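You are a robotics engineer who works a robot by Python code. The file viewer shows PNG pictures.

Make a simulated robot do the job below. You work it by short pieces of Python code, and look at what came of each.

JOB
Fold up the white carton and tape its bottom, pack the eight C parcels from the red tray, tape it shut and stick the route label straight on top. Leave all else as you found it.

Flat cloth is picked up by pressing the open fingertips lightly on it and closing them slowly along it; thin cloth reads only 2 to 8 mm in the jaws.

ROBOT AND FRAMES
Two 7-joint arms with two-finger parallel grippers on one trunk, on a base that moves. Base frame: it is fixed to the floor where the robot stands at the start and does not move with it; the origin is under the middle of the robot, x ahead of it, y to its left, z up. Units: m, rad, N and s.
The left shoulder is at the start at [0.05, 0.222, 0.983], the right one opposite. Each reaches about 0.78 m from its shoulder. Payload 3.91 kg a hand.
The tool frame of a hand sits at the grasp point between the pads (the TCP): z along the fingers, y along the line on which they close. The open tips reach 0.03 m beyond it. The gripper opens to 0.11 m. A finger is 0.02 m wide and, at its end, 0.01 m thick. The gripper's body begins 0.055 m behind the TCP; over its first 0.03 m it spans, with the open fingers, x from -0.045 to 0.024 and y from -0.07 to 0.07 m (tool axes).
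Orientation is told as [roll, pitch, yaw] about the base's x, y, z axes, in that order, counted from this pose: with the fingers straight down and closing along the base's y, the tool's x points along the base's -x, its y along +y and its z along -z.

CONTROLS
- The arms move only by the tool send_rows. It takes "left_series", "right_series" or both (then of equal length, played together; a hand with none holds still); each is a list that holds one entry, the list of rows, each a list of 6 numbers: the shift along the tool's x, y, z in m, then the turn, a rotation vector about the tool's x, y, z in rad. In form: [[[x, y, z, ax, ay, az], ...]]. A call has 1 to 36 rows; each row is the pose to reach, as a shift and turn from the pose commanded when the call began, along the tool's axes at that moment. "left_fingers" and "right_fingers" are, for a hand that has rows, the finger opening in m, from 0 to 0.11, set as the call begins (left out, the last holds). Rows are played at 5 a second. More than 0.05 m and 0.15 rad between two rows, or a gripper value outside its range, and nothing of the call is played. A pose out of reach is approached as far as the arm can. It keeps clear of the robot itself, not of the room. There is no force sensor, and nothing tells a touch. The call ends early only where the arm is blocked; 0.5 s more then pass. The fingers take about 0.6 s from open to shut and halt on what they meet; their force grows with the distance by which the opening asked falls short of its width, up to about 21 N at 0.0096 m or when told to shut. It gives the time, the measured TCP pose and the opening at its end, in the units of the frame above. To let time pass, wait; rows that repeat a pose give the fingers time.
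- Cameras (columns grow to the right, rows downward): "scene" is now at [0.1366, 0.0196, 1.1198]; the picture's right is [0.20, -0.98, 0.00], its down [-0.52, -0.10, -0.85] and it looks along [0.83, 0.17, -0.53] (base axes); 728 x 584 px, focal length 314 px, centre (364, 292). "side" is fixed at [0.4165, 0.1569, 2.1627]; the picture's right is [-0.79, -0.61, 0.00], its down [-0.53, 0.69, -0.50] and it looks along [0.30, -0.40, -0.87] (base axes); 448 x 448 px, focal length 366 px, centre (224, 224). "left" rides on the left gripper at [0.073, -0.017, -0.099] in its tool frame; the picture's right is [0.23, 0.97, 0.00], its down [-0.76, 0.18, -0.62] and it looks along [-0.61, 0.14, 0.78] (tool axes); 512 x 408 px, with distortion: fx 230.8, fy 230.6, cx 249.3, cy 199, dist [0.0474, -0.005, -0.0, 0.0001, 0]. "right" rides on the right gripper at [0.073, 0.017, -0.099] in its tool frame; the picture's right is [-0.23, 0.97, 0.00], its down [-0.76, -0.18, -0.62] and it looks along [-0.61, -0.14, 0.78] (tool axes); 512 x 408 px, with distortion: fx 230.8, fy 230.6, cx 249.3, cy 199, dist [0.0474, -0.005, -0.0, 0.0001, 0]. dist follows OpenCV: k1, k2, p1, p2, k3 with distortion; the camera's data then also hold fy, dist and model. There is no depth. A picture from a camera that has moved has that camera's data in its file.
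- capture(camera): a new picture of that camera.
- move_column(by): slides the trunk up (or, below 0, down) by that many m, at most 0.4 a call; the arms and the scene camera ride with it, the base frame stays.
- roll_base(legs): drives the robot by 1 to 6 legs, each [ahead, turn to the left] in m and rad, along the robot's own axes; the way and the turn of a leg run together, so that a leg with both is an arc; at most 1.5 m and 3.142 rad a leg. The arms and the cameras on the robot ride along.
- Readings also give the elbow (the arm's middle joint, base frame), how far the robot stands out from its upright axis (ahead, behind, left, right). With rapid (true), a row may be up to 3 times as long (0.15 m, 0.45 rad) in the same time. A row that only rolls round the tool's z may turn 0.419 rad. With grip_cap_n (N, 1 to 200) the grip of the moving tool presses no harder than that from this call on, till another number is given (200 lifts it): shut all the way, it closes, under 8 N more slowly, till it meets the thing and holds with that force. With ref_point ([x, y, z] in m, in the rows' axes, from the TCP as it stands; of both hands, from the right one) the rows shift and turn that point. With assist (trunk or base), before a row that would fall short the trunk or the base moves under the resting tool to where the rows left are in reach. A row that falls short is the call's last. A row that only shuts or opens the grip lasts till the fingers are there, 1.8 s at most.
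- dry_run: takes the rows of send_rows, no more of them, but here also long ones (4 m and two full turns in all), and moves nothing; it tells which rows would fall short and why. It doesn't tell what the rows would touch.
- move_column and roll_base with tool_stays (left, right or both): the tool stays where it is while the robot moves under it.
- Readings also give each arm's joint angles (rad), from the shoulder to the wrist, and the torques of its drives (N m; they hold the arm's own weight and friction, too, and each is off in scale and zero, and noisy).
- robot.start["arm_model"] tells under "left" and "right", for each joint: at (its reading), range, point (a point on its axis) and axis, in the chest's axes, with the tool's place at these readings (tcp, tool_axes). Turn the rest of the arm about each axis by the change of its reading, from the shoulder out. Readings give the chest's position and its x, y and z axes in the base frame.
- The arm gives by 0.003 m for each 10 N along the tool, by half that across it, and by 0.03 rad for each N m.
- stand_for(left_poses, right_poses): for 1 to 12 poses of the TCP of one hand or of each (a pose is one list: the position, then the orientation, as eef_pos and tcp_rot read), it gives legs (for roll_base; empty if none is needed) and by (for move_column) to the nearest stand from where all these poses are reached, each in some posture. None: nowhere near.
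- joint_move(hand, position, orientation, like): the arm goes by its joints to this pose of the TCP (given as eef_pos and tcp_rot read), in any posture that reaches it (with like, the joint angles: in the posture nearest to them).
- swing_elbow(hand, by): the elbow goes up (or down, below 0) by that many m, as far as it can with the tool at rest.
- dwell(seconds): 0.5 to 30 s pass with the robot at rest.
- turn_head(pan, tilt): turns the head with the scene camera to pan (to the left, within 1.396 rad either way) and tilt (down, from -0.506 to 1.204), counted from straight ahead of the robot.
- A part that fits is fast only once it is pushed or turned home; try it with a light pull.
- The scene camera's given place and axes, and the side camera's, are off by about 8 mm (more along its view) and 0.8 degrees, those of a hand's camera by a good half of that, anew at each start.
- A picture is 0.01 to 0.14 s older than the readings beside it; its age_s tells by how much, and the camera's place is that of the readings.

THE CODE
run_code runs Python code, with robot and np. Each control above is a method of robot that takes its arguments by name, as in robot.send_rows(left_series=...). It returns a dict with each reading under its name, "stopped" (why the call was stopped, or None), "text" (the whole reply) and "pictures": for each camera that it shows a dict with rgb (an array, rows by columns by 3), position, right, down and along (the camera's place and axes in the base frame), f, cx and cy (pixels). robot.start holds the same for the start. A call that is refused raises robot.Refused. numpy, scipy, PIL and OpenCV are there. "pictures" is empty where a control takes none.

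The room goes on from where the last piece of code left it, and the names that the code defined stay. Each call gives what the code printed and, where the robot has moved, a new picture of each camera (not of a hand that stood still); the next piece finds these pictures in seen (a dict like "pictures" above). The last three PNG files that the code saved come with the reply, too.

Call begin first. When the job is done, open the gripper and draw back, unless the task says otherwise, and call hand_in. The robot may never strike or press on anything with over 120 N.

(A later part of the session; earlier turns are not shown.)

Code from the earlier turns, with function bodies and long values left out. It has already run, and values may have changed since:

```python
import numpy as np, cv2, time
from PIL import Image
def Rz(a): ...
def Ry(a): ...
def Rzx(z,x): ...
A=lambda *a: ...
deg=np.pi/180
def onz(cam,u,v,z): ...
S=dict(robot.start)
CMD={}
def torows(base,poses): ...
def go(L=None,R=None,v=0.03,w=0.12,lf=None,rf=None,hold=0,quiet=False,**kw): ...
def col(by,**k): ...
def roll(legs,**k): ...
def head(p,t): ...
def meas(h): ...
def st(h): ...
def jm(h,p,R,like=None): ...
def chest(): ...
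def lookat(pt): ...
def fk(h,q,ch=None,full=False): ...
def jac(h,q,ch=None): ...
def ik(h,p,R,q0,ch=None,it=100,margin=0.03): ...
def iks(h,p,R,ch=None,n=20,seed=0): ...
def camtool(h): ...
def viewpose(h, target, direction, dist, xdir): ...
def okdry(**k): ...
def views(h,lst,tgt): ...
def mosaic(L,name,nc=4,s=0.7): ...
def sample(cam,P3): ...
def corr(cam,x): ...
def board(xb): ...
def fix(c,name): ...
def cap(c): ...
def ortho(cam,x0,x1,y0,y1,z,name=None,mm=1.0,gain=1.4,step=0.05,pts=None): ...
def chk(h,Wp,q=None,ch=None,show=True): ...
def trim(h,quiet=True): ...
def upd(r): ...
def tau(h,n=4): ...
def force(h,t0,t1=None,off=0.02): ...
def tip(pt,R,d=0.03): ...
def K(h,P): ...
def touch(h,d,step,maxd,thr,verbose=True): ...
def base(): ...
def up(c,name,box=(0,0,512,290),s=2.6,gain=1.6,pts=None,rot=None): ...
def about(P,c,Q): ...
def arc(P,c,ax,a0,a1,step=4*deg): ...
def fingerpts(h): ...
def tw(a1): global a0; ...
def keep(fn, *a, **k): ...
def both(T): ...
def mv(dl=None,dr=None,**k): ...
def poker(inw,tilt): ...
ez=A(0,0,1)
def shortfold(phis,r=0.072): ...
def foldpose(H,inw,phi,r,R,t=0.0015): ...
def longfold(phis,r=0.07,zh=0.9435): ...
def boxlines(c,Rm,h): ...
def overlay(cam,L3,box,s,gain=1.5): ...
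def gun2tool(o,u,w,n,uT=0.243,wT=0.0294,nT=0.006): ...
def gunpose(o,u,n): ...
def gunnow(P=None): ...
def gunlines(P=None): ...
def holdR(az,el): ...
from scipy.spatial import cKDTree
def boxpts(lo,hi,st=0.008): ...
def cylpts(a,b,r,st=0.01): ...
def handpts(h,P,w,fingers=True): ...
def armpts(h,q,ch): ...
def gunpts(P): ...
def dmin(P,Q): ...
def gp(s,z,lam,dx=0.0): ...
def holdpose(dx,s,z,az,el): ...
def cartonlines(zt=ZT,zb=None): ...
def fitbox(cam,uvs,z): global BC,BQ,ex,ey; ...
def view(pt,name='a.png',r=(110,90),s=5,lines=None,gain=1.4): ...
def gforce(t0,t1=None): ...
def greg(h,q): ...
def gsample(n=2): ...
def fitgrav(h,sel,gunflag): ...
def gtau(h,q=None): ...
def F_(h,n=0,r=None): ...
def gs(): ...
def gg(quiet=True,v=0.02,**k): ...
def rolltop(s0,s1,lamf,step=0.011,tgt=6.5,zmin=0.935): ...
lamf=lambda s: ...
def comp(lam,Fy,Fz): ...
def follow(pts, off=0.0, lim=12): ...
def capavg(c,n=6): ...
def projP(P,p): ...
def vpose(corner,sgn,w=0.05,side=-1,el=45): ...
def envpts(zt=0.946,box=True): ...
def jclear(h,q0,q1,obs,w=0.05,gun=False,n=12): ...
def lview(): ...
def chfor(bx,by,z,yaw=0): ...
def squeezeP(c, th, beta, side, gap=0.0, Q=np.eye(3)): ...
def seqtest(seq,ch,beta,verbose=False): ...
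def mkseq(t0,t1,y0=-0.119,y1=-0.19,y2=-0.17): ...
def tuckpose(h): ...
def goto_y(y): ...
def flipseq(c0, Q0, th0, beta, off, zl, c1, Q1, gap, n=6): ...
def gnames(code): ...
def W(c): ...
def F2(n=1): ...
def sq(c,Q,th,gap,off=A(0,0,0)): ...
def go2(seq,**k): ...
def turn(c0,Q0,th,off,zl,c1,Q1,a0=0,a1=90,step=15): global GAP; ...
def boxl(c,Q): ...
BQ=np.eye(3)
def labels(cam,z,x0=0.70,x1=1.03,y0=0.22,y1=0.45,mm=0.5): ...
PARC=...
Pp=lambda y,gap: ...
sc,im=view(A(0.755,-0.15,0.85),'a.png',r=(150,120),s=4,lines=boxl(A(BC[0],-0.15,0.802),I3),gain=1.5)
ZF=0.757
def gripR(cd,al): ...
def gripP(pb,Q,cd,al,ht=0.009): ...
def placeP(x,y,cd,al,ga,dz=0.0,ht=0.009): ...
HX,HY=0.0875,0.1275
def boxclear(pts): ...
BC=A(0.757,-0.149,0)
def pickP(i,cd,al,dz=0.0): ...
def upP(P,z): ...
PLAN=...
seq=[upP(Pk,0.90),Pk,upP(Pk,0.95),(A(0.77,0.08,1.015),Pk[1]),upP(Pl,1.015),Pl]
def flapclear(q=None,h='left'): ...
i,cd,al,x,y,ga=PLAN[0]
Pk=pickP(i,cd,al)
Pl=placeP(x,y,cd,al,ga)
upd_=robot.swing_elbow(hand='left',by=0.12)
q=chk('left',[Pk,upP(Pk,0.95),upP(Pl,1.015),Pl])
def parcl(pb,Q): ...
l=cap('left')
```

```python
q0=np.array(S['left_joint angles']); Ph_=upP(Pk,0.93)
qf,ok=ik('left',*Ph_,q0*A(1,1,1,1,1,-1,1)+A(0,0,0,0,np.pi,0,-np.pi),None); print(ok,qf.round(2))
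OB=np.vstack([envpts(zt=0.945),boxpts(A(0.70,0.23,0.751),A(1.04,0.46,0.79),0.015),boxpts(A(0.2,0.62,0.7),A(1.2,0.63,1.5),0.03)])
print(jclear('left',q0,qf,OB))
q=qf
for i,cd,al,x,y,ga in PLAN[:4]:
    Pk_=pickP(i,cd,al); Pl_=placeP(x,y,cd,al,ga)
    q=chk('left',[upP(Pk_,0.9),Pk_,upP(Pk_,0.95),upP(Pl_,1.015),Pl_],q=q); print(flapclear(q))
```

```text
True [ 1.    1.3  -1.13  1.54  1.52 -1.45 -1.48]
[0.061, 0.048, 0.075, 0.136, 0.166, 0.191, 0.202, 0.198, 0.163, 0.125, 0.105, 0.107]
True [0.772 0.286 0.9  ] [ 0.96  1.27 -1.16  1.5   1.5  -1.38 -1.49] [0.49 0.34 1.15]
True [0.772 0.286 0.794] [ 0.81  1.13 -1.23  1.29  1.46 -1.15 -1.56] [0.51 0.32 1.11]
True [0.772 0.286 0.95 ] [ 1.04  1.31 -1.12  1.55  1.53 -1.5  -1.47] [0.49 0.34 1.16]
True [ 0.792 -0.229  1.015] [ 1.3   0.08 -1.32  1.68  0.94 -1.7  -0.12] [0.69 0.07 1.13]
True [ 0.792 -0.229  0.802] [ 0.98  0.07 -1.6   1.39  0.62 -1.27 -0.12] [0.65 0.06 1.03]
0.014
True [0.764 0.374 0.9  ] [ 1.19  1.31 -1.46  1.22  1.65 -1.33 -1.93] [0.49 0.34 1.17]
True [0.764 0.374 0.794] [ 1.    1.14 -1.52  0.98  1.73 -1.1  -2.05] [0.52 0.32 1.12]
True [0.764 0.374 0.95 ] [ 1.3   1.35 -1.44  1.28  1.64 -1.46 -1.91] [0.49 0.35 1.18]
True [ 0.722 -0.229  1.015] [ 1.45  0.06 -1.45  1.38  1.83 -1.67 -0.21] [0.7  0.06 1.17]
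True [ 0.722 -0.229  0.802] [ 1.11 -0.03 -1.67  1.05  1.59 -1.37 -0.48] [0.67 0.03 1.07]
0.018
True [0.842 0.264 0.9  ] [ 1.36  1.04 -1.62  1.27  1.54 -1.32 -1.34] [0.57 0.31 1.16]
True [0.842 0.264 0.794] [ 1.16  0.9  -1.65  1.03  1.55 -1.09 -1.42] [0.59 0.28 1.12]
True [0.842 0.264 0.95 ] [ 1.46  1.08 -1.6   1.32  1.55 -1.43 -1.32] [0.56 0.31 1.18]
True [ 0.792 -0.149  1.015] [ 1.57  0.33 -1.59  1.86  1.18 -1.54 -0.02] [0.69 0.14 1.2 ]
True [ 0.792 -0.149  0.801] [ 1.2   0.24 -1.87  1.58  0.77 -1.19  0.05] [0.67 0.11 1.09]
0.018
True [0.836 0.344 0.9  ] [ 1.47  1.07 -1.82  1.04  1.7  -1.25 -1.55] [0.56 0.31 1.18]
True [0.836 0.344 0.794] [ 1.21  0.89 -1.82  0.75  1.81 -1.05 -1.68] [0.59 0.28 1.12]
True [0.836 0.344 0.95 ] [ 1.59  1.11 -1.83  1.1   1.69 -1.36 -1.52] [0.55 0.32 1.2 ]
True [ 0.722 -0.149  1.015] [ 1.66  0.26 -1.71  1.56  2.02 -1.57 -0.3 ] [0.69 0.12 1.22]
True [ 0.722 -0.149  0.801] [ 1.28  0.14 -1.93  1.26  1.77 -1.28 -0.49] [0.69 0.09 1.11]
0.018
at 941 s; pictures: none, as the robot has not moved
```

```python
def jswitch(h,qf,parts=2):
    q0=np.array(S[h+'_joint angles'])
    for a in np.linspace(0,1,parts+1)[1:]:
        q=q0+(qf-q0)*a; P=fk(h,q,None); jm(h,P[0],P[1],like=q)
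go(L=Ph_,v=0.03,quiet=True)
jswitch('left',qf,3)
def precise(h,P,n=2,tol=0.0012):
    # move to P, then correct the command by the measured error (free air only)
    go(v=0.02,quiet=True,**K(h,P)); c=np.zeros(3)
    for k in range(n):
        e=P[0]-meas(h)[0]
        if np.linalg.norm(e)<tol: break
        c+=e*0.8; go(v=0.02,quiet=True,**K(h,(P[0]+c,P[1])))
    return c
def pick(i,cd,al,w=0.055):
    Pk=pickP(i,cd,al)
    go(L=upP(Pk,0.86),lf=w,v=0.035,w=0.15,quiet=True)
    c=precise('left',(Pk[0]+ez*0.026,Pk[1])); f0=F_('left',2)
    for dz in (0.014,0.0):
        go(L=(Pk[0]+c+ez*dz,Pk[1]),v=0.012,quiet=True); F=F_('left',2)-f0
        if F[2]<-3.5: print('touch',dz,F); go(L=(Pk[0]+ez*0.04,Pk[1]),quiet=True); return None
    go(L=CMD['left'],lf=0.0,hold=4,quiet=True,grip_cap_n=12); Pm=meas('left')
    go(L=(Pk[0]+c+ez*0.05,Pk[1]),v=0.015,quiet=True)
    print('pick',i,'err',np.round((Pm[0]-Pk[0])*1000,1),'w',S['left_width'],'F',F_('left',2)-f0); return Pm
Pm=pick(0,1,5)
```

```text
L p=[0.9154 0.187  1.0658] z=[ 0.74 -0.6  -0.29] y=[0.39 0.04 0.92] w=0.0562 err=[-0.3 -0.2  1. ] 0.003 q=[ 0.96  1.28 -1.06  1.54 -0.63  0.5   0.66] el=[0.49 0.34 1.15]
L p=[0.9482 0.337  1.052 ] z=[ 0.91  0.19 -0.36] y=[0.34 0.16 0.93] w=0.0562 err=[ 1.1 -0.1  1.2] 0.004 q=[ 1.06  1.3  -1.18  1.54  0.49 -0.48 -0.43] el=[0.49 0.35 1.15]
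L p=[0.7723 0.2853 0.9247] z=[-0.01 -0.09 -1.  ] y=[ 0.99 -0.1   0.  ] w=0.0562 err=[ 0.8 -0.4 -0.4] 0.005 q=[ 1.01  1.3  -1.15  1.54  1.52 -1.44 -1.47] el=[0.49 0.35 1.15]
pick 0 err [-0.9  2.2  0.9] w 0.0469 F [ 0.2 -0.1  0.5]
at 958 s; pictures: scene, left, side
```

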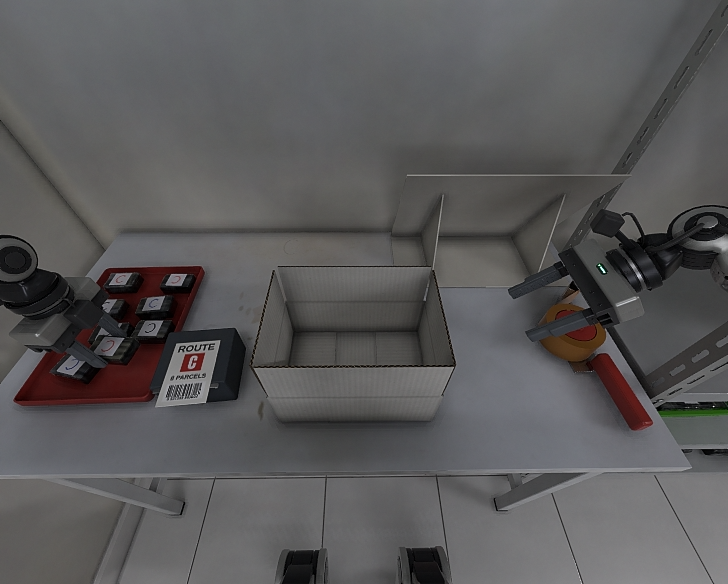

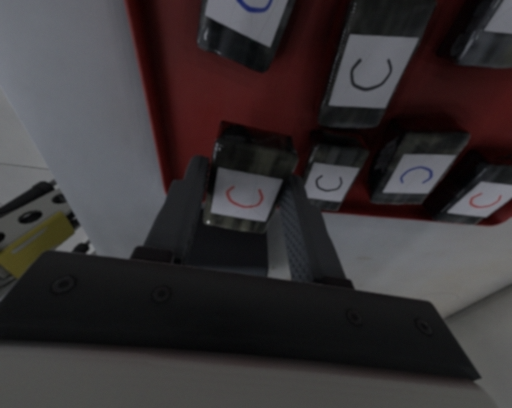

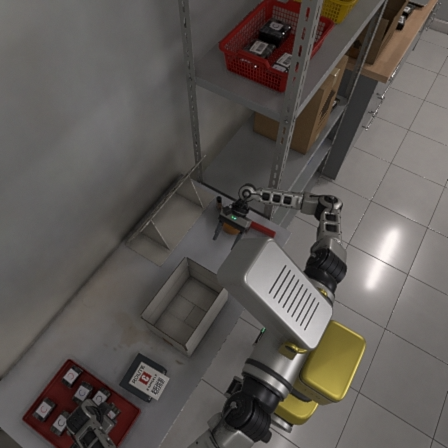

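```python
def placeP(x,y,cd,al,ga,dz=0.0,ht=0.009):
    sg=np.sign(x); Qg=Ry(-sg*ga*deg); e=A(-sg*0.0235,0,0); pb=A(x,y,ZF+dz)+e-Qg@e
    p,R=gripP(pb,Qg,cd,al,ht); return (BC+BQ@p,BQ@R)
def carry(x,y,cd,al,ga):
    Pl=placeP(x,y,cd,al,ga); p,R=CMD['left']
    seq=[(A(p[0],p[1],0.93),R),(A(0.78,0.12,1.005),R),upP(Pl,1.005)]
    if not okdry(L=seq+[Pl]): return None
    go(L=seq,v=0.03,w=0.1,quiet=True)
    q=chk('left',[Pl],show=False); fc=flapclear(q)
    if fc<0.02: upd(robot.swing_elbow(hand='left',by=0.06)); q=chk('left',[Pl],show=False); fc=flapclear(q)
    print('forearm',fc,'hand',min(boxclear(handpts('left',Pl,0.052)+ez*h_) for h_ in (0,0.03,0.06,0.1)),'elbow',np.round(S['left_elbow'],2))
    return Pl if fc>0.008 else None
def lower(Pl):
    c=precise('left',upP(Pl,0.96)); f0=F_('left',2)
    for dz in (0.11,0.07,0.04,0.015,0.007,0.003,0.0,-0.002,-0.004,-0.006):
        ok=go(L=(Pl[0]+c+ez*dz,Pl[1]),v=0.015 if dz>0.01 else 0.01,quiet=True); F=F_('left',2)-f0; e=meas('left')[0]-Pl[0]
        print(dz,np.round(e*1000,1),np.round(F,1),flapclear())
        if dz>0.012: c[:2]-=0.6*e[:2]
        if not ok or np.linalg.norm(F)>2.0 and dz>0.01: return False
        if F[2]<-1.5: break
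    return True
Pl=carry(0.049,-0.082,1,5,22)
if Pl is not None: print(lower(Pl))
```

```text
forearm 0.016 hand 0.0054 elbow [0.69 0.14 1.18]
0.11 [  1.9   0.4 110.4] [0.  0.4 0.3] 0.109
0.07 [ 1.2  0.8 70.1] [-0.1  0.3  0.7] 0.072
0.04 [ 1.4 -0.7 41.9] [-0.2  0.3  0.8] 0.047
0.015 [-2.7 -2.1 18. ] [-0.2  0.4  0.3] 0.026
0.007 [-0.4 -0.5  8.3] [0.1 0.4 0.4] 0.021
0.003 [ 0.  -1.5  4.1] [-0.4  0.3  0.9] 0.019
0.0 [-0.9 -0.1  2.1] [-0.2  0.3  0.2] 0.018
-0.002 [1.  0.7 0.5] [-0.6  0.2 -2.1] 0.017
True
at 981 s; pictures: scene, left, side
```

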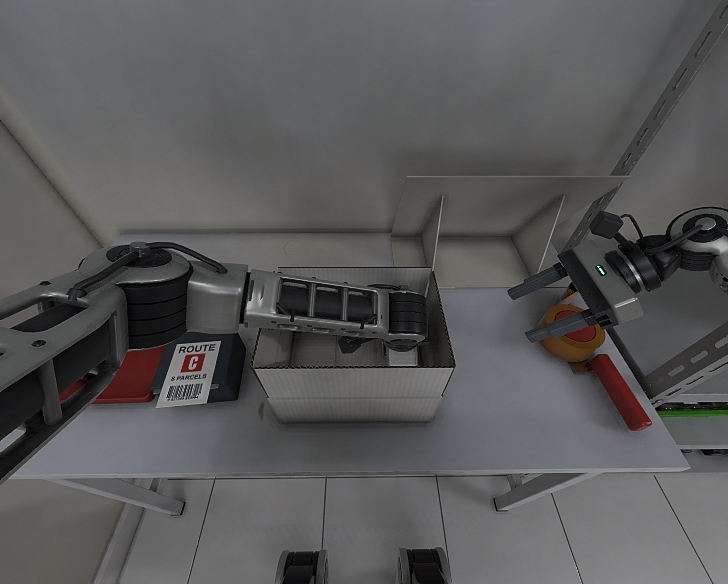

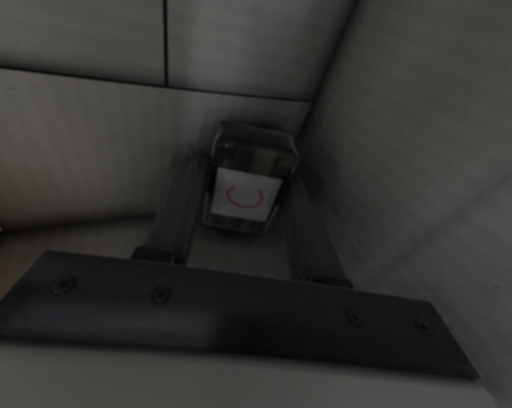

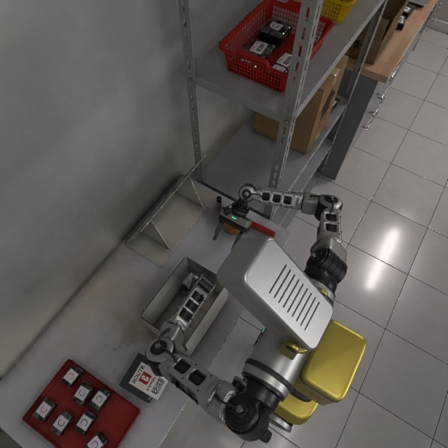

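```python
def release(w=0.054):
    p,R=CMD['left']
    go(L=(p,R),lf=w,hold=3,quiet=True)
    p1=p-R[:,2]*0.028; go(L=(p1,R),v=0.006,quiet=True); print('rel',F_('left',1))
    go(L=upP((p1,R),0.90),v=0.02,quiet=True); l=cap('left')
    go(L=upP((p1,R),1.005),v=0.03,quiet=True); return l
l=release()
def inview(l,name='a.png'):
    return ortho(l,BC[0]-0.11,BC[0]+0.11,BC[1]-0.15,BC[1]+0.15,0.784,name,0.4)
l2=cap('left'); up(l,'b.png',box=(60,0,460,280),s=2.5,gain=2.5); inview(l2);
```

```text
rel [ 0.1 -0.3 -0.2]
at 987 s; pictures: scene, left, side, b.png, a.png
```

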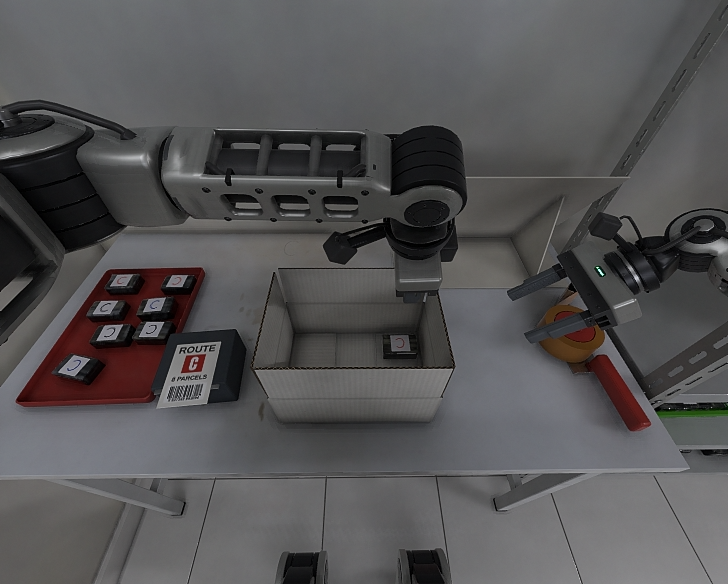

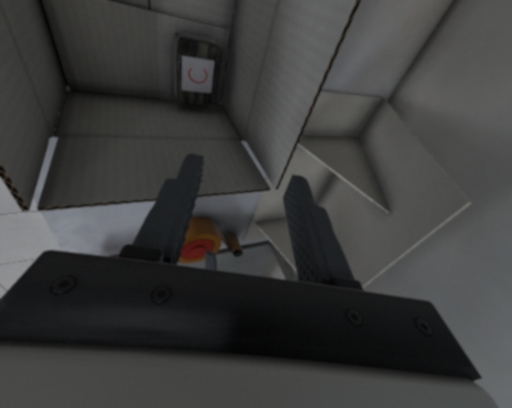

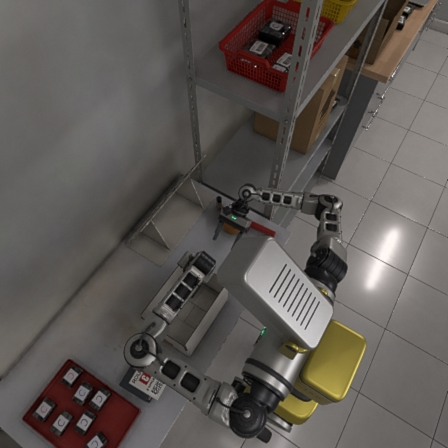

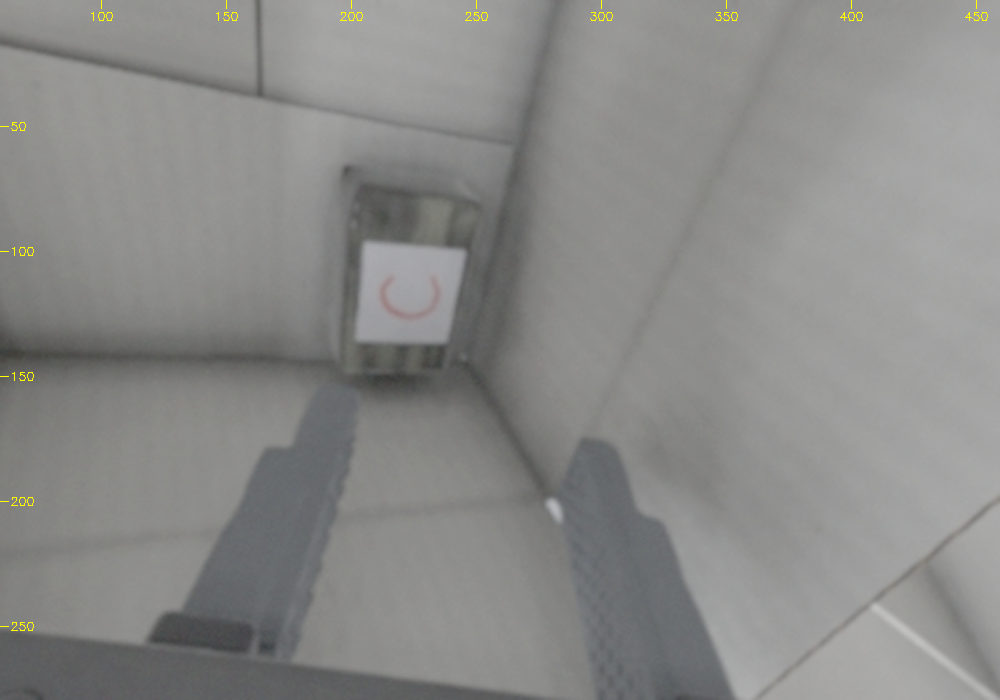

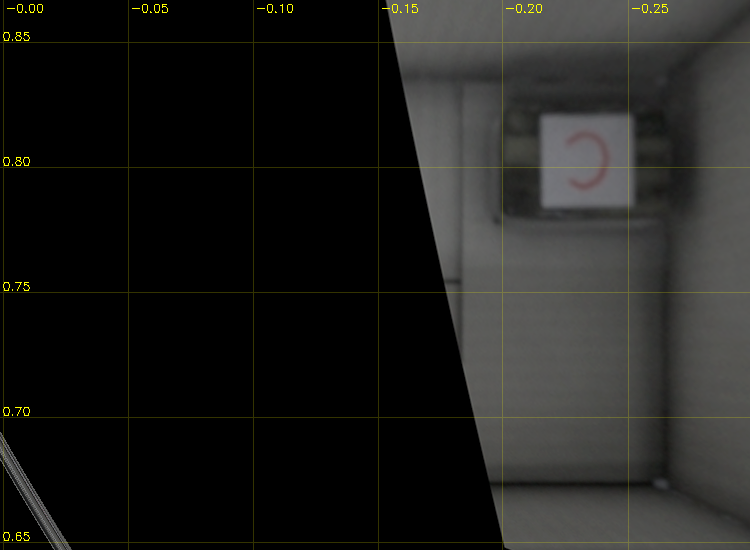

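```python
def totray(i,cd,al):
    Pk=pickP(i,cd,al); seq=[(A(0.78,0.12,1.005),gripR(cd,al)),upP(Pk,0.92)]
    if not okdry(L=seq+[Pk]): return False
    go(L=seq,v=0.035,w=0.14,lf=0.057,quiet=True); return True
def lower(Pl,verbose=False):
    c=precise('left',upP(Pl,0.96)); f0=F_('left',2)
    for dz in (0.11,0.07,0.04,0.018,0.007,0.002,-0.001,-0.003,-0.005,-0.007):
        ok=go(L=(Pl[0]+c+ez*dz,Pl[1]),v=0.015 if dz>0.01 else 0.01,quiet=True); F=F_('left',2)-f0; e=meas('left')[0]-Pl[0]
        if verbose: print(dz,np.round(e*1000,1),np.round(F,1),flapclear())
        if dz>0.012: c[:2]-=0.6*e[:2]
        if not ok or np.linalg.norm(F)>2.0 and dz>0.01: print('early touch',dz,np.round(e*1000,1),np.round(F,1)); return False
        if F[2]<-1.5: break
    print('down',dz,np.round(e*1000,1),np.round(F,1),flapclear()); return True
def cycle(i,cd,al,x,y,ga):
    if not totray(i,cd,al): return False
    if pick(i,cd,al,0.057) is None or not 0.038<S['left_width']<0.053: return False
    Pl=carry(x,y,cd,al,ga)
    if Pl is None or not lower(Pl): return False
    l=release(S['left_width']+0.007); up(l,'b.png',box=(60,0,460,280),s=2.5,gain=2.5); return True
print(cycle(1,1,5,-0.049,-0.083,22))
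```

```text
pick 1 err [-1.1  1.1  0. ] w 0.0459 F [0.1 0.1 0.4]
forearm 0.016 hand 0.0044 elbow [0.69 0.11 1.23]
down -0.001 [ 0.1 -1.3 -2. ] [ 0.2  0.2 -2. ] 0.015
rel [-0.2 -0.2 -0.1]
True
at 1029 s; pictures: scene, left, side, b.png
```

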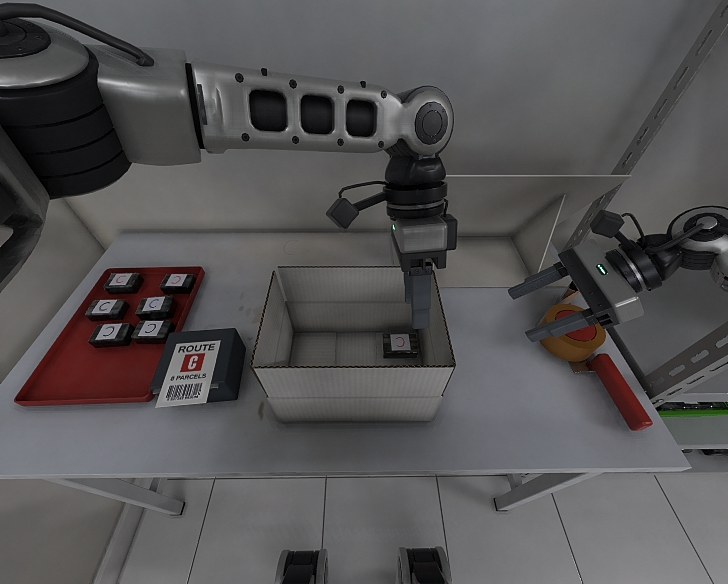

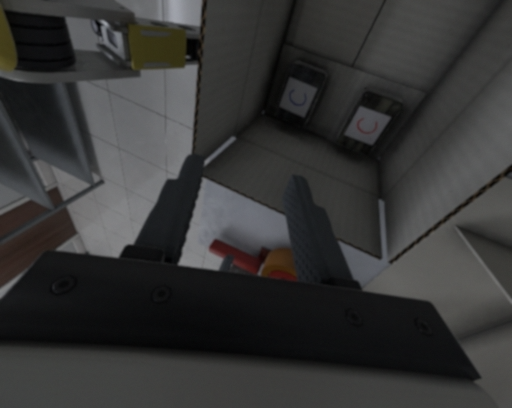

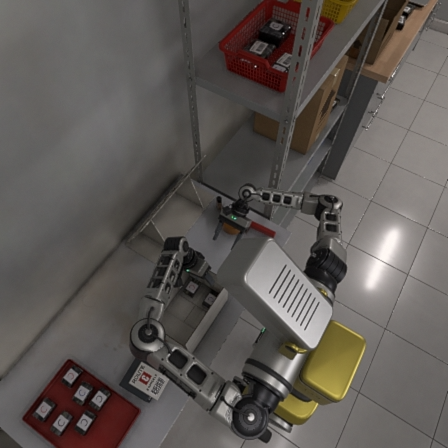

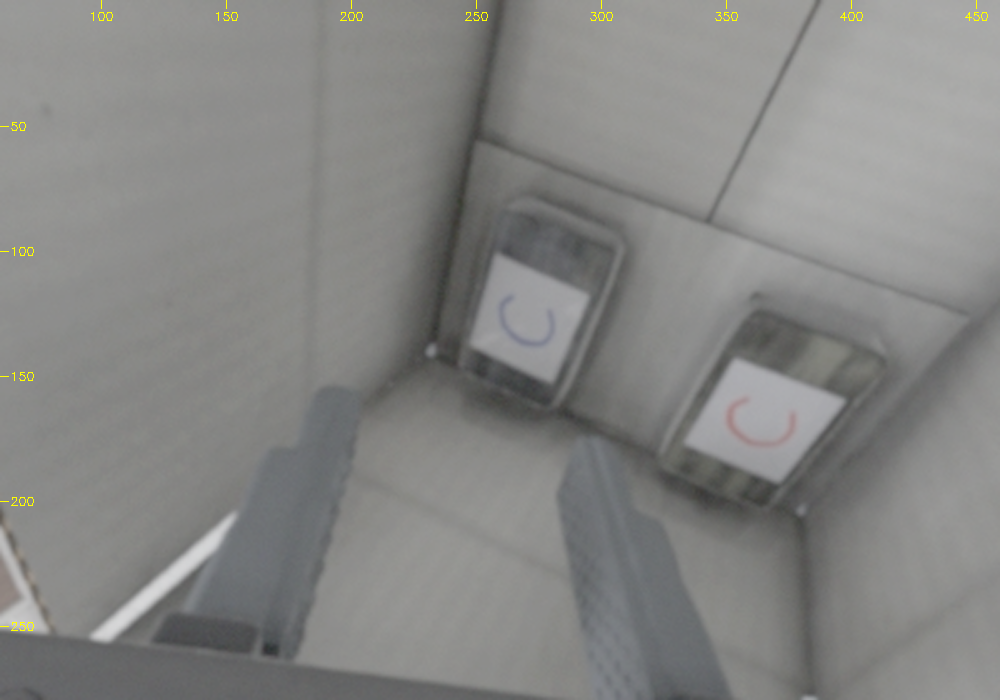

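```python
PARC[2]=(0.8419-0.002,0.2637,0,0.782)
ok=cycle(2,1,0,0.050,-0.001,22); print(ok)
if ok: print(cycle(3,1,0,-0.050,-0.001,22))
```

```text
pick 2 err [-1.1 -1.4 -0.6] w 0.0449 F [ 0.1 -0.2  0. ]
forearm 0.017 hand 0.0092 elbow [0.66 0.15 1.33]
down -0.005 [-0.2  1.4 -2.2] [-0.3 -0.3 -2.8] 0.016
rel [ 0.2 -0.1 -0.6]
True
pick 3 err [ 0.  -0.5 -0.1] w 0.0446 F [ 0.2 -0.2 -0.1]
forearm 0.017 hand 0.0092 elbow [0.67 0.14 1.31]
down -0.007 [-0.9  1.4 -5.5] [ 0.2 -0.6 -3.5] 0.014
rel [ 0.3 -0.   0.8]
True
at 1120 s; pictures: scene, left, side, b.png
```

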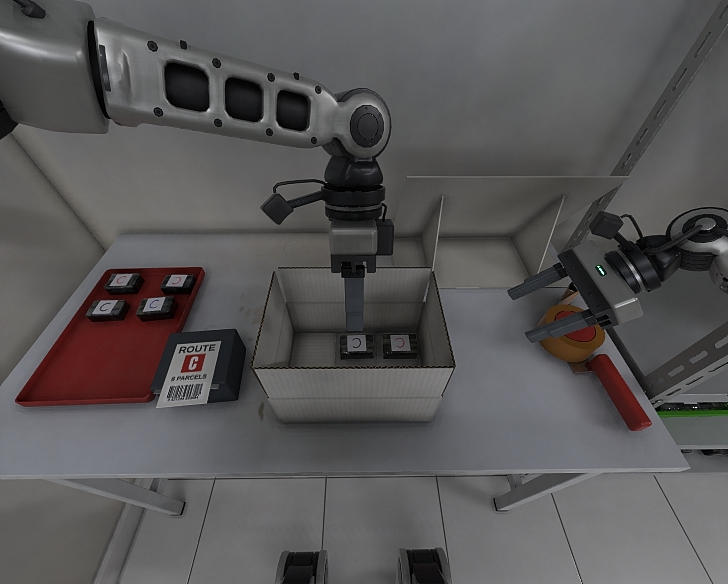

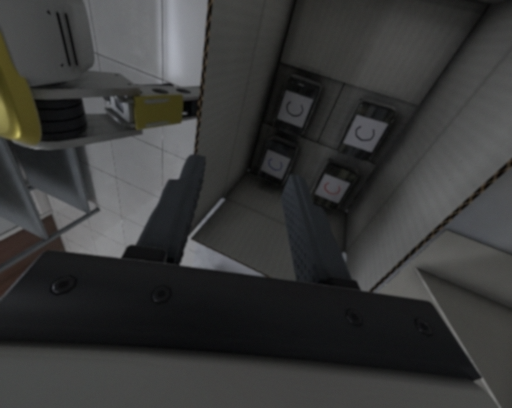

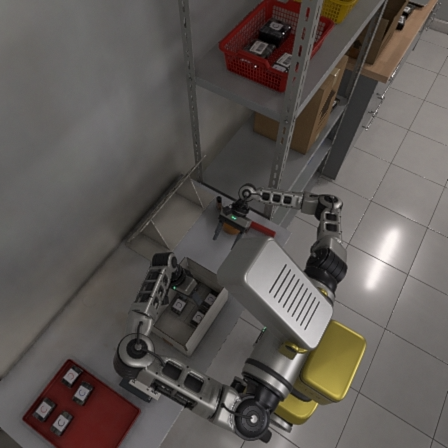

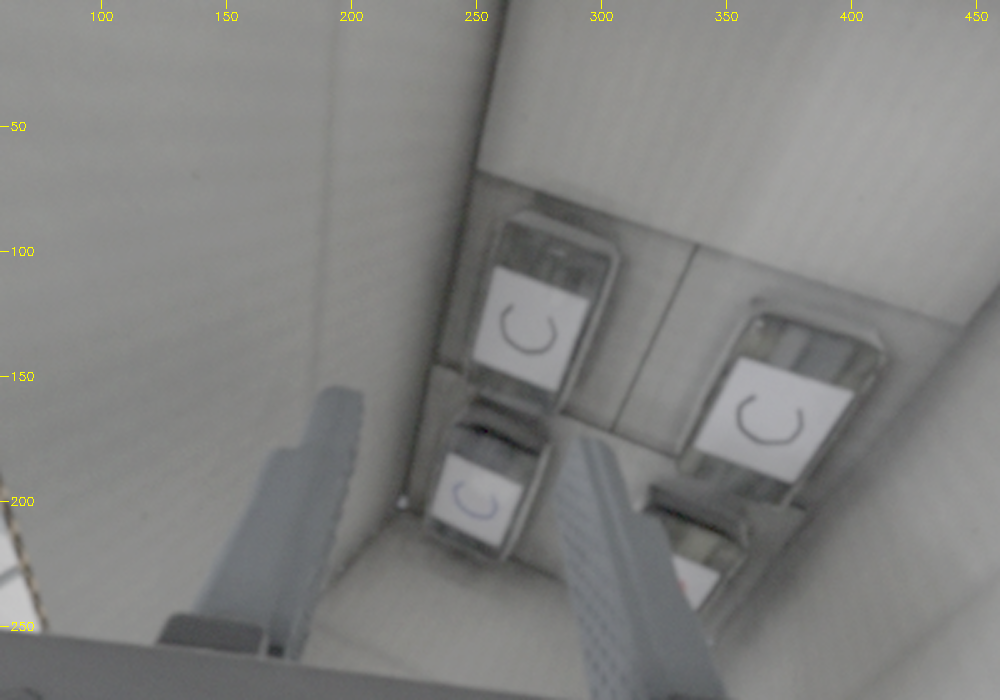

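```python
def spread(y,cd,al,w=0.058):
    Pl=placeP(0,y,cd,al,0,ht=0.008)
    print('hand',min(boxclear(handpts('left',Pl,w)+ez*h_) for h_ in (0,0.03,0.06,0.1)))
    if not okdry(L=[upP(Pl,1.005),Pl]): return False
    go(L=upP(Pl,1.005),lf=0.003,v=0.03,w=0.1,quiet=True); print('forearm',flapclear(chk('left',[Pl],show=False)))
    c=precise('left',upP(Pl,0.96)); f0=F_('left',2)
    for dz in (0.09,0.04,0.018,0.0):
        go(L=(Pl[0]+c+ez*dz,Pl[1]),v=0.015,quiet=True); F=F_('left',2)-f0; e=meas('left')[0]-Pl[0]; c[:2]-=0.6*e[:2]
        if np.linalg.norm(F)>2.2: print('touch',dz,F); return False
    for w_ in np.arange(0.02,w+0.0001,0.0065).tolist()+[w]: go(L=CMD['left'],lf=float(w_),hold=1,quiet=True)
    print(S['left_width'],F_('left',2)-f0)
    go(L=CMD['left'],lf=0.045,hold=2,quiet=True)
    go(L=upP(CMD['left'],0.90),v=0.02,quiet=True); l=cap('left'); up(l,'b.png',box=(60,0,460,280),s=2.5,gain=2.5); inview(l)
    go(L=upP(CMD['left'],1.005),v=0.03,quiet=True); return True
print(spread(-0.084,1,8))
```

```text
hand 0.0077
forearm 0.04
0.0576 [-0.2  0.1  0.5]
True
at 1144 s; pictures: scene, left, side, b.png, a.png
```

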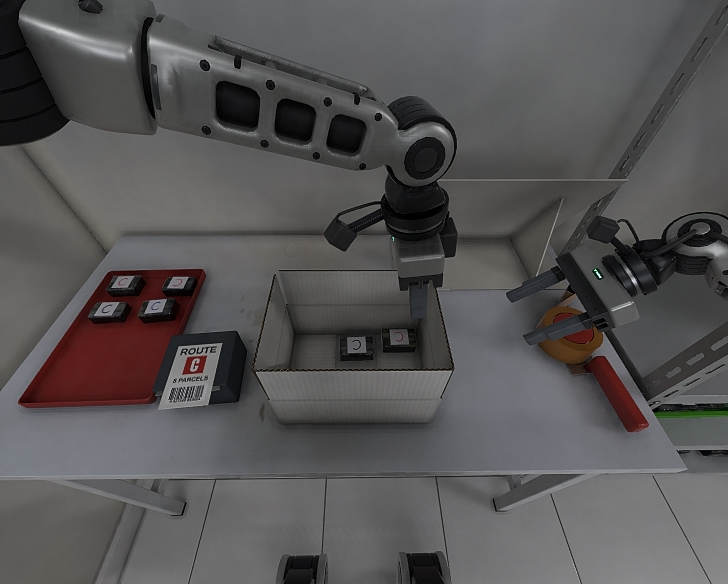

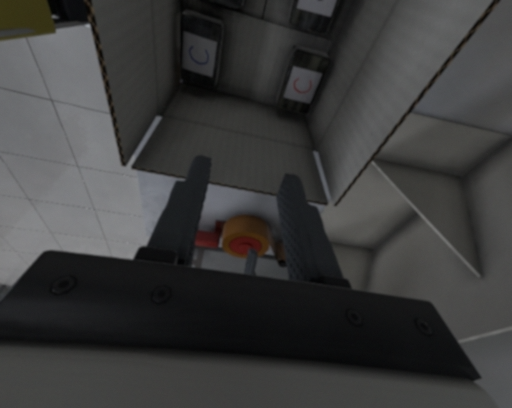

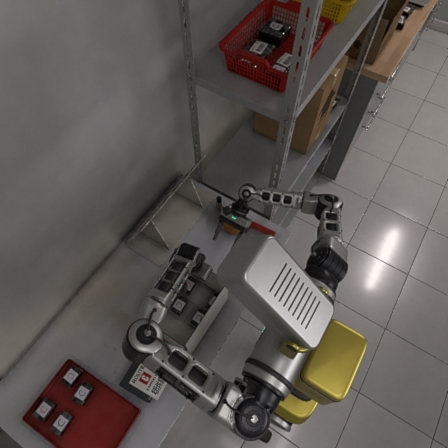

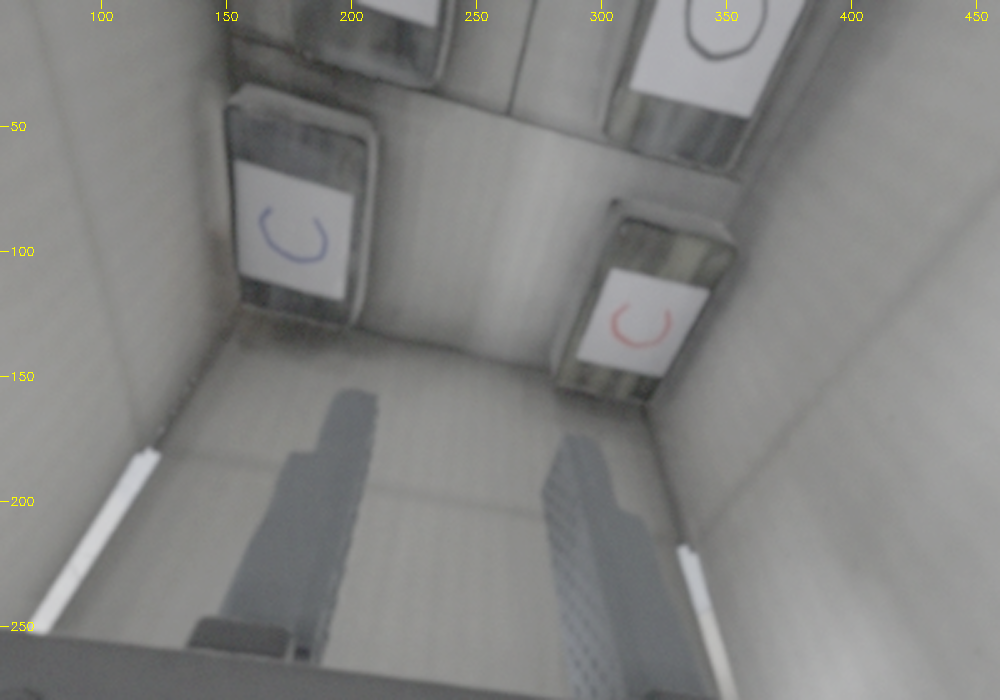

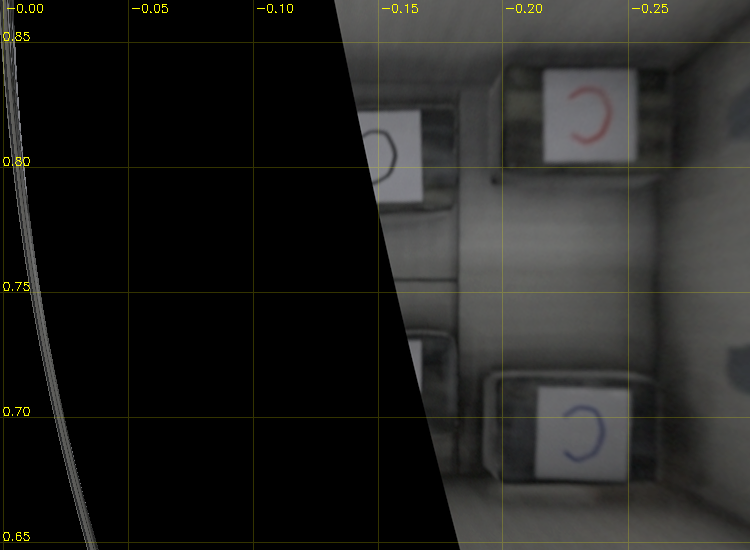

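```python
go(L=(A(0.76,0.10,1.04),gripR(1,5)),v=0.035,quiet=True)
roll([[0.39-base()[0],0]]); col(1.17-chest()[0][2]); print(st('left'),st('right'))
Pk=pickP(4,1,5); Pl=placeP(0,-0.083,1,5,0); print(okdry(L=[upP(Pk,0.92),Pk,upP(Pk,0.93),(A(0.78,0.12,1.005),Pk[1]),upP(Pl,1.005),Pl]))
print(cycle(4,1,5,0.0,-0.082,0))
```

```text
base [0.4038, -0.1277, 0.085] [0.465, 0.293, 0.542, 0.553]
chest [0.4023, -0.1239, 1.1711] [-0.412, 0.071]
L p=[0.7986 0.1007 1.0025] z=[ 0.   -0.09 -1.  ] y=[1. 0. 0.] w=0.0446 err=[0. 0. 0.] 0.000 q=[ 2.05  1.05 -2.09  1.94  1.82 -1.33 -0.76] el=[0.59 0.31 1.24] R p=[ 0.7981 -0.4224  0.9067] z=[ 0.    0.74 -0.67] y=[ 1. -0.  0.] w=0.0699 err=[0. 0. 0.] 0.000 q=[ 0.49  1.11 -0.62  1.66 -1.16  1.29 -1.36] el=[ 0.52 -0.64  1.05]
True
pick 4 err [-1.3 -1.  -1.6] w 0.0464 F [ 0.  -0.1  0.6]
forearm 0.033 hand 0.0054 elbow [0.72 0.13 1.27]
down -0.001 [ 1.4  0.2 -0.4] [ 0.6 -1.1 -4.9] 0.034
rel [-0.1 -0.   0.1]
True
at 1187 s; pictures: scene, right, left, side, b.png
```

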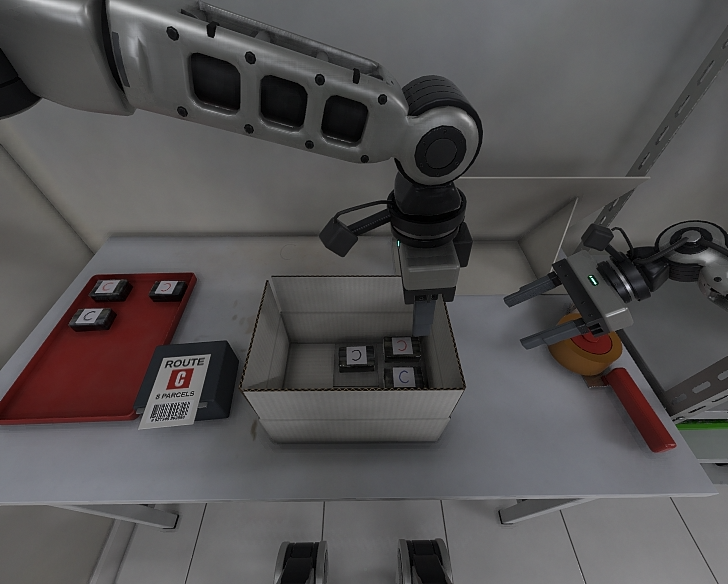

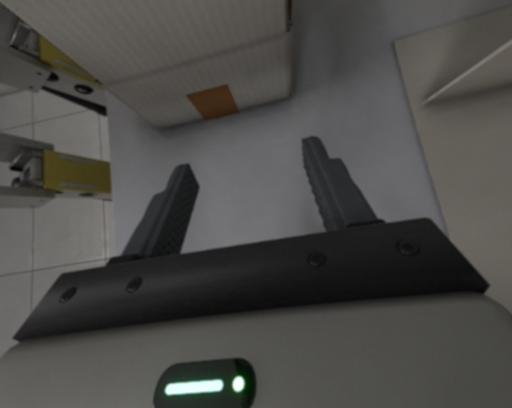

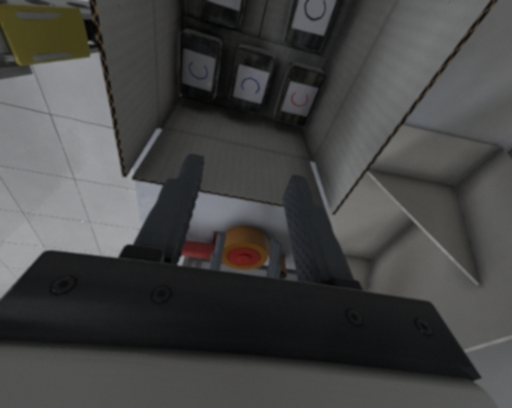

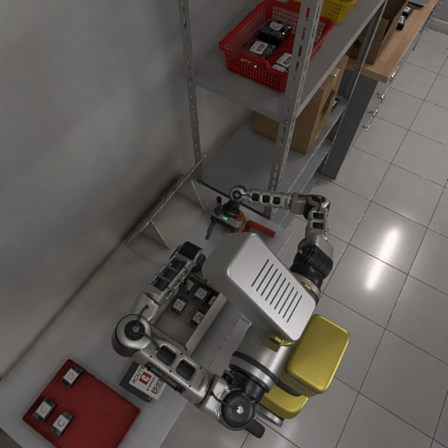

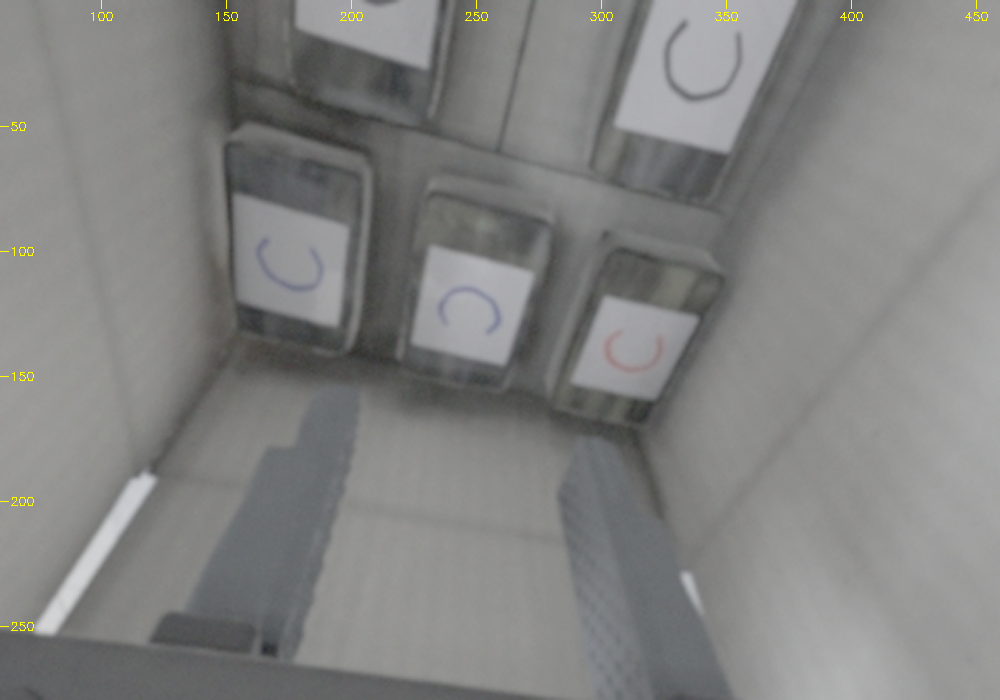

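```python
go(L=(A(0.78,0.20,1.0),gripR(1,0)),v=0.035,quiet=True)
q0=np.array(S['left_joint angles']); Ph_=(A(0.78,0.20,1.0),gripR(-1,0))
qn,ok=ik('left',*Ph_,q0*A(1,1,1,1,1,-1,1)-A(0,0,0,0,np.pi,0,0),None); print(q0.round(2),ok,qn.round(2),jclear('left',q0,qn,np.vstack([OB,envpts(zt=0.945)])))
PLAN2=[(5,-1,-5,0.049,0.082,22),(6,-1,-5,-0.049,0.082,22),(7,-1,-20,0,0.083,0)]
q=qn
for i,cd,al,x,y,ga in PLAN2:
    Pk_=pickP(i,cd,al); Pl_=placeP(x,y,cd,al,ga)
    q=chk('left',[upP(Pk_,0.9),Pk_,upP(Pk_,0.95),upP(Pl_,1.005),Pl_],q=q); print(flapclear(q),min(boxclear(handpts('left',Pl_,0.052)+ez*h_) for h_ in (0,0.03,0.06,0.1)))
```

```text
[ 2.06  1.3  -2.11  1.93  1.68 -1.47 -0.98] True [ 2.07  1.29 -2.11  1.93 -1.47  1.47 -0.97] [0.139, 0.143, 0.193, 0.233, 0.237, 0.235, 0.22, 0.189, 0.135, 0.104, 0.131, 0.14]
True [0.901 0.385 0.9  ] [ 1.6   0.91 -2.12  0.75 -1.25  1.22 -1.77] [0.64 0.29 1.17]
True [0.901 0.385 0.794] [ 1.23  0.67 -2.02  0.26 -1.07  1.12 -2.  ] [0.67 0.23 1.09]
True [0.901 0.385 0.95 ] [ 1.74  0.94 -2.15  0.81 -1.28  1.31 -1.75] [0.63 0.29 1.2 ]
True [ 0.789 -0.069  1.005] [ 2.01  0.47 -2.02  2.14 -1.75  1.28  0.13] [0.69 0.18 1.29]
True [ 0.789 -0.069  0.803] [ 1.56  0.3  -2.29  1.9  -2.28  1.08  0.38] [0.73 0.14 1.16]
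0.016 0.0054
True [0.975 0.261 0.9  ] [ 1.59  0.56 -2.21  0.59 -1.11  1.24 -1.62] [0.7  0.21 1.17]
False [0.975 0.261 0.794] [ 1.33  0.46 -2.22  0.38 -1.    1.08 -1.71] [0.7  0.18 1.1 ]
True [0.975 0.261 0.95 ] [ 1.72  0.59 -2.28  0.67 -1.07  1.3  -1.6 ] [0.7  0.22 1.2 ]
True [ 0.725 -0.069  1.005] [ 2.08  0.36 -2.18  1.85 -0.83  1.32 -0.47] [0.69 0.15 1.31]
True [ 0.725 -0.069  0.803] [ 1.64  0.2  -2.38  1.61 -1.09  0.99 -0.5 ] [0.74 0.11 1.18]
0.016 0.0054
False [0.978 0.381 0.9  ] [ 1.53  0.55 -2.49  0.36 -1.01  1.15 -1.74] [0.7  0.21 1.15]
False [0.978 0.381 0.795] [ 1.33  0.54 -2.47  0.36 -0.95  0.97 -1.7 ] [0.69 0.21 1.1 ]
False [0.978 0.381 0.95 ] [ 1.63  0.55 -2.54  0.36 -0.99  1.23 -1.77] [0.7  0.21 1.18]
True [ 0.757 -0.073  1.005] [ 2.18  0.16 -2.21  1.89 -1.12  1.31 -0.18] [0.69 0.09 1.34]
True [ 0.757 -0.073  0.798] [ 1.71 -0.05 -2.49  1.65 -1.44  0.99 -0.  ] [0.74 0.04 1.21]
0.05 0.0175
at 1190 s; pictures: scene, left, side
```

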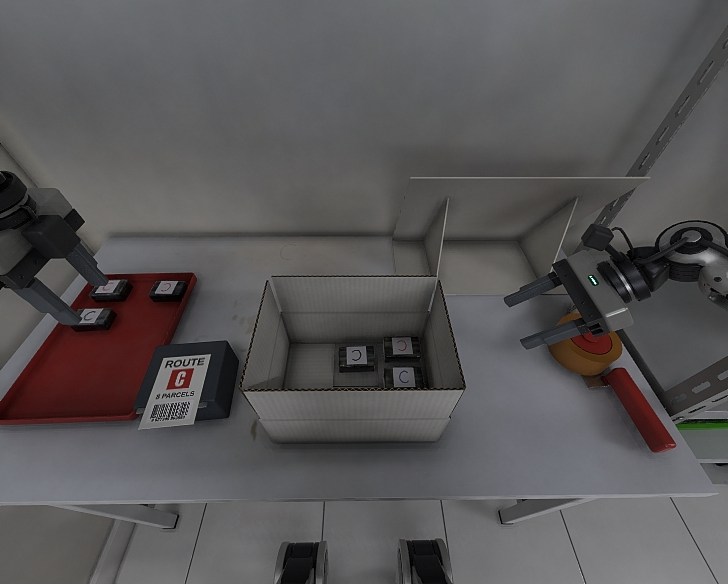

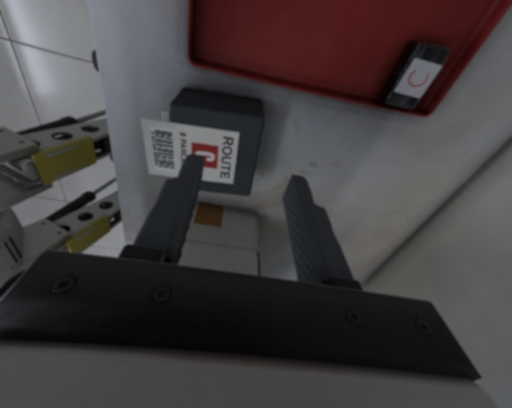

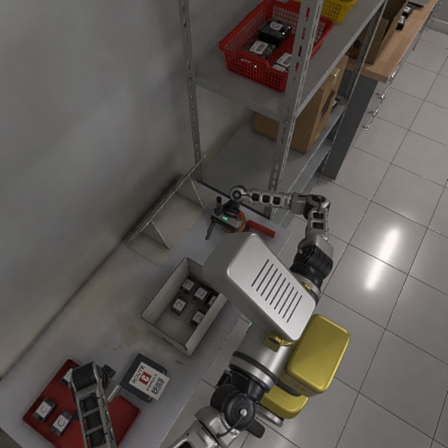

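```python
jswitch('left',qn,3)
go(L=(A(0.76,0.16,1.05),gripR(-1,0)),R=(A(0.76,-0.38,1.07),None),v=0.035,quiet=True)
def sweepclear(legs,obs,ws=(0.06,0.07)):
    b=base(); pts=np.vstack([np.vstack([handpts(h,meas(h),w_),armpts(h,np.array(S[h+'_joint angles']),None)]) for h,w_ in zip(('left','right'),ws)])
    rel=(pts-A(b[0],b[1],0))@Rz(b[2]); t=cKDTree(obs); x,y,th=b; out=[]
    for d_,a_ in legs:
        m=9
        for k in range(8):
            th+=a_/16; x+=d_/8*np.cos(th); y+=d_/8*np.sin(th); th+=a_/16
            m=min(m,t.query(rel@Rz(th).T+A(x,y,0))[0].min())
        out.append(round(float(m),3))
    return out,np.round([x,y,th],3)
legs=[[-0.25,0],[0,0.6],[0.177,0],[0,-0.6]]
OB2=np.vstack([envpts(zt=0.945),boxpts(A(0.70,0.23,0.751),A(1.04,0.46,0.79),0.015),boxpts(A(-0.4,0.62,0.7),A(1.2,0.63,1.5),0.03)])
cl,end=sweepclear(legs+[[0.11,0]],OB2); print(cl,end)
if min(cl)>0.04:
    roll(legs); b=base(); roll([[0,-b[2]]]) if abs(b[2])>0.02 else None; roll([[0.397-base()[0],0]]); print(base())
```

```text
L p=[0.9563 0.1748 1.1281] z=[ 0.94 -0.14 -0.32] y=[ 0.19 -0.56  0.81] w=0.0535 err=[-0.8  1.1 -0.5] 0.002 q=[ 2.02  1.3  -2.06  1.93  0.63 -0.49 -1.  ] el=[0.53 0.34 1.21]
L p=[0.8701 0.046  1.1277] z=[ 0.48 -0.82 -0.32] y=[-0.82 -0.54  0.16] w=0.0535 err=[-0.1  0.8 -1. ] 0.003 q=[ 2.09  1.29 -2.13  1.93 -0.41  0.49 -0.98] el=[0.53 0.34 1.22]
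L p=[0.7793 0.1994 1.0008] z=[-0.  0. -1.] y=[-1. -0.  0.] w=0.0535 err=[ 0.1 -0.1  2.7] 0.005 q=[ 2.02  1.3  -2.06  1.93 -1.48  1.48 -0.97] el=[0.53 0.35 1.21]
[0.067, 0.117, 0.099, 0.099, 0.099] [ 0.398 -0.063 -0.002]
base [0.2909, -0.0358, 0.103] [0.427, 0.293, 0.567, 0.571]
base [0.3975, -0.0191, 0.105] [0.427, 0.293, 0.567, 0.571]
[ 0.3943 -0.0537  0.0177]
at 1205 s; pictures: scene, right, left, side
```

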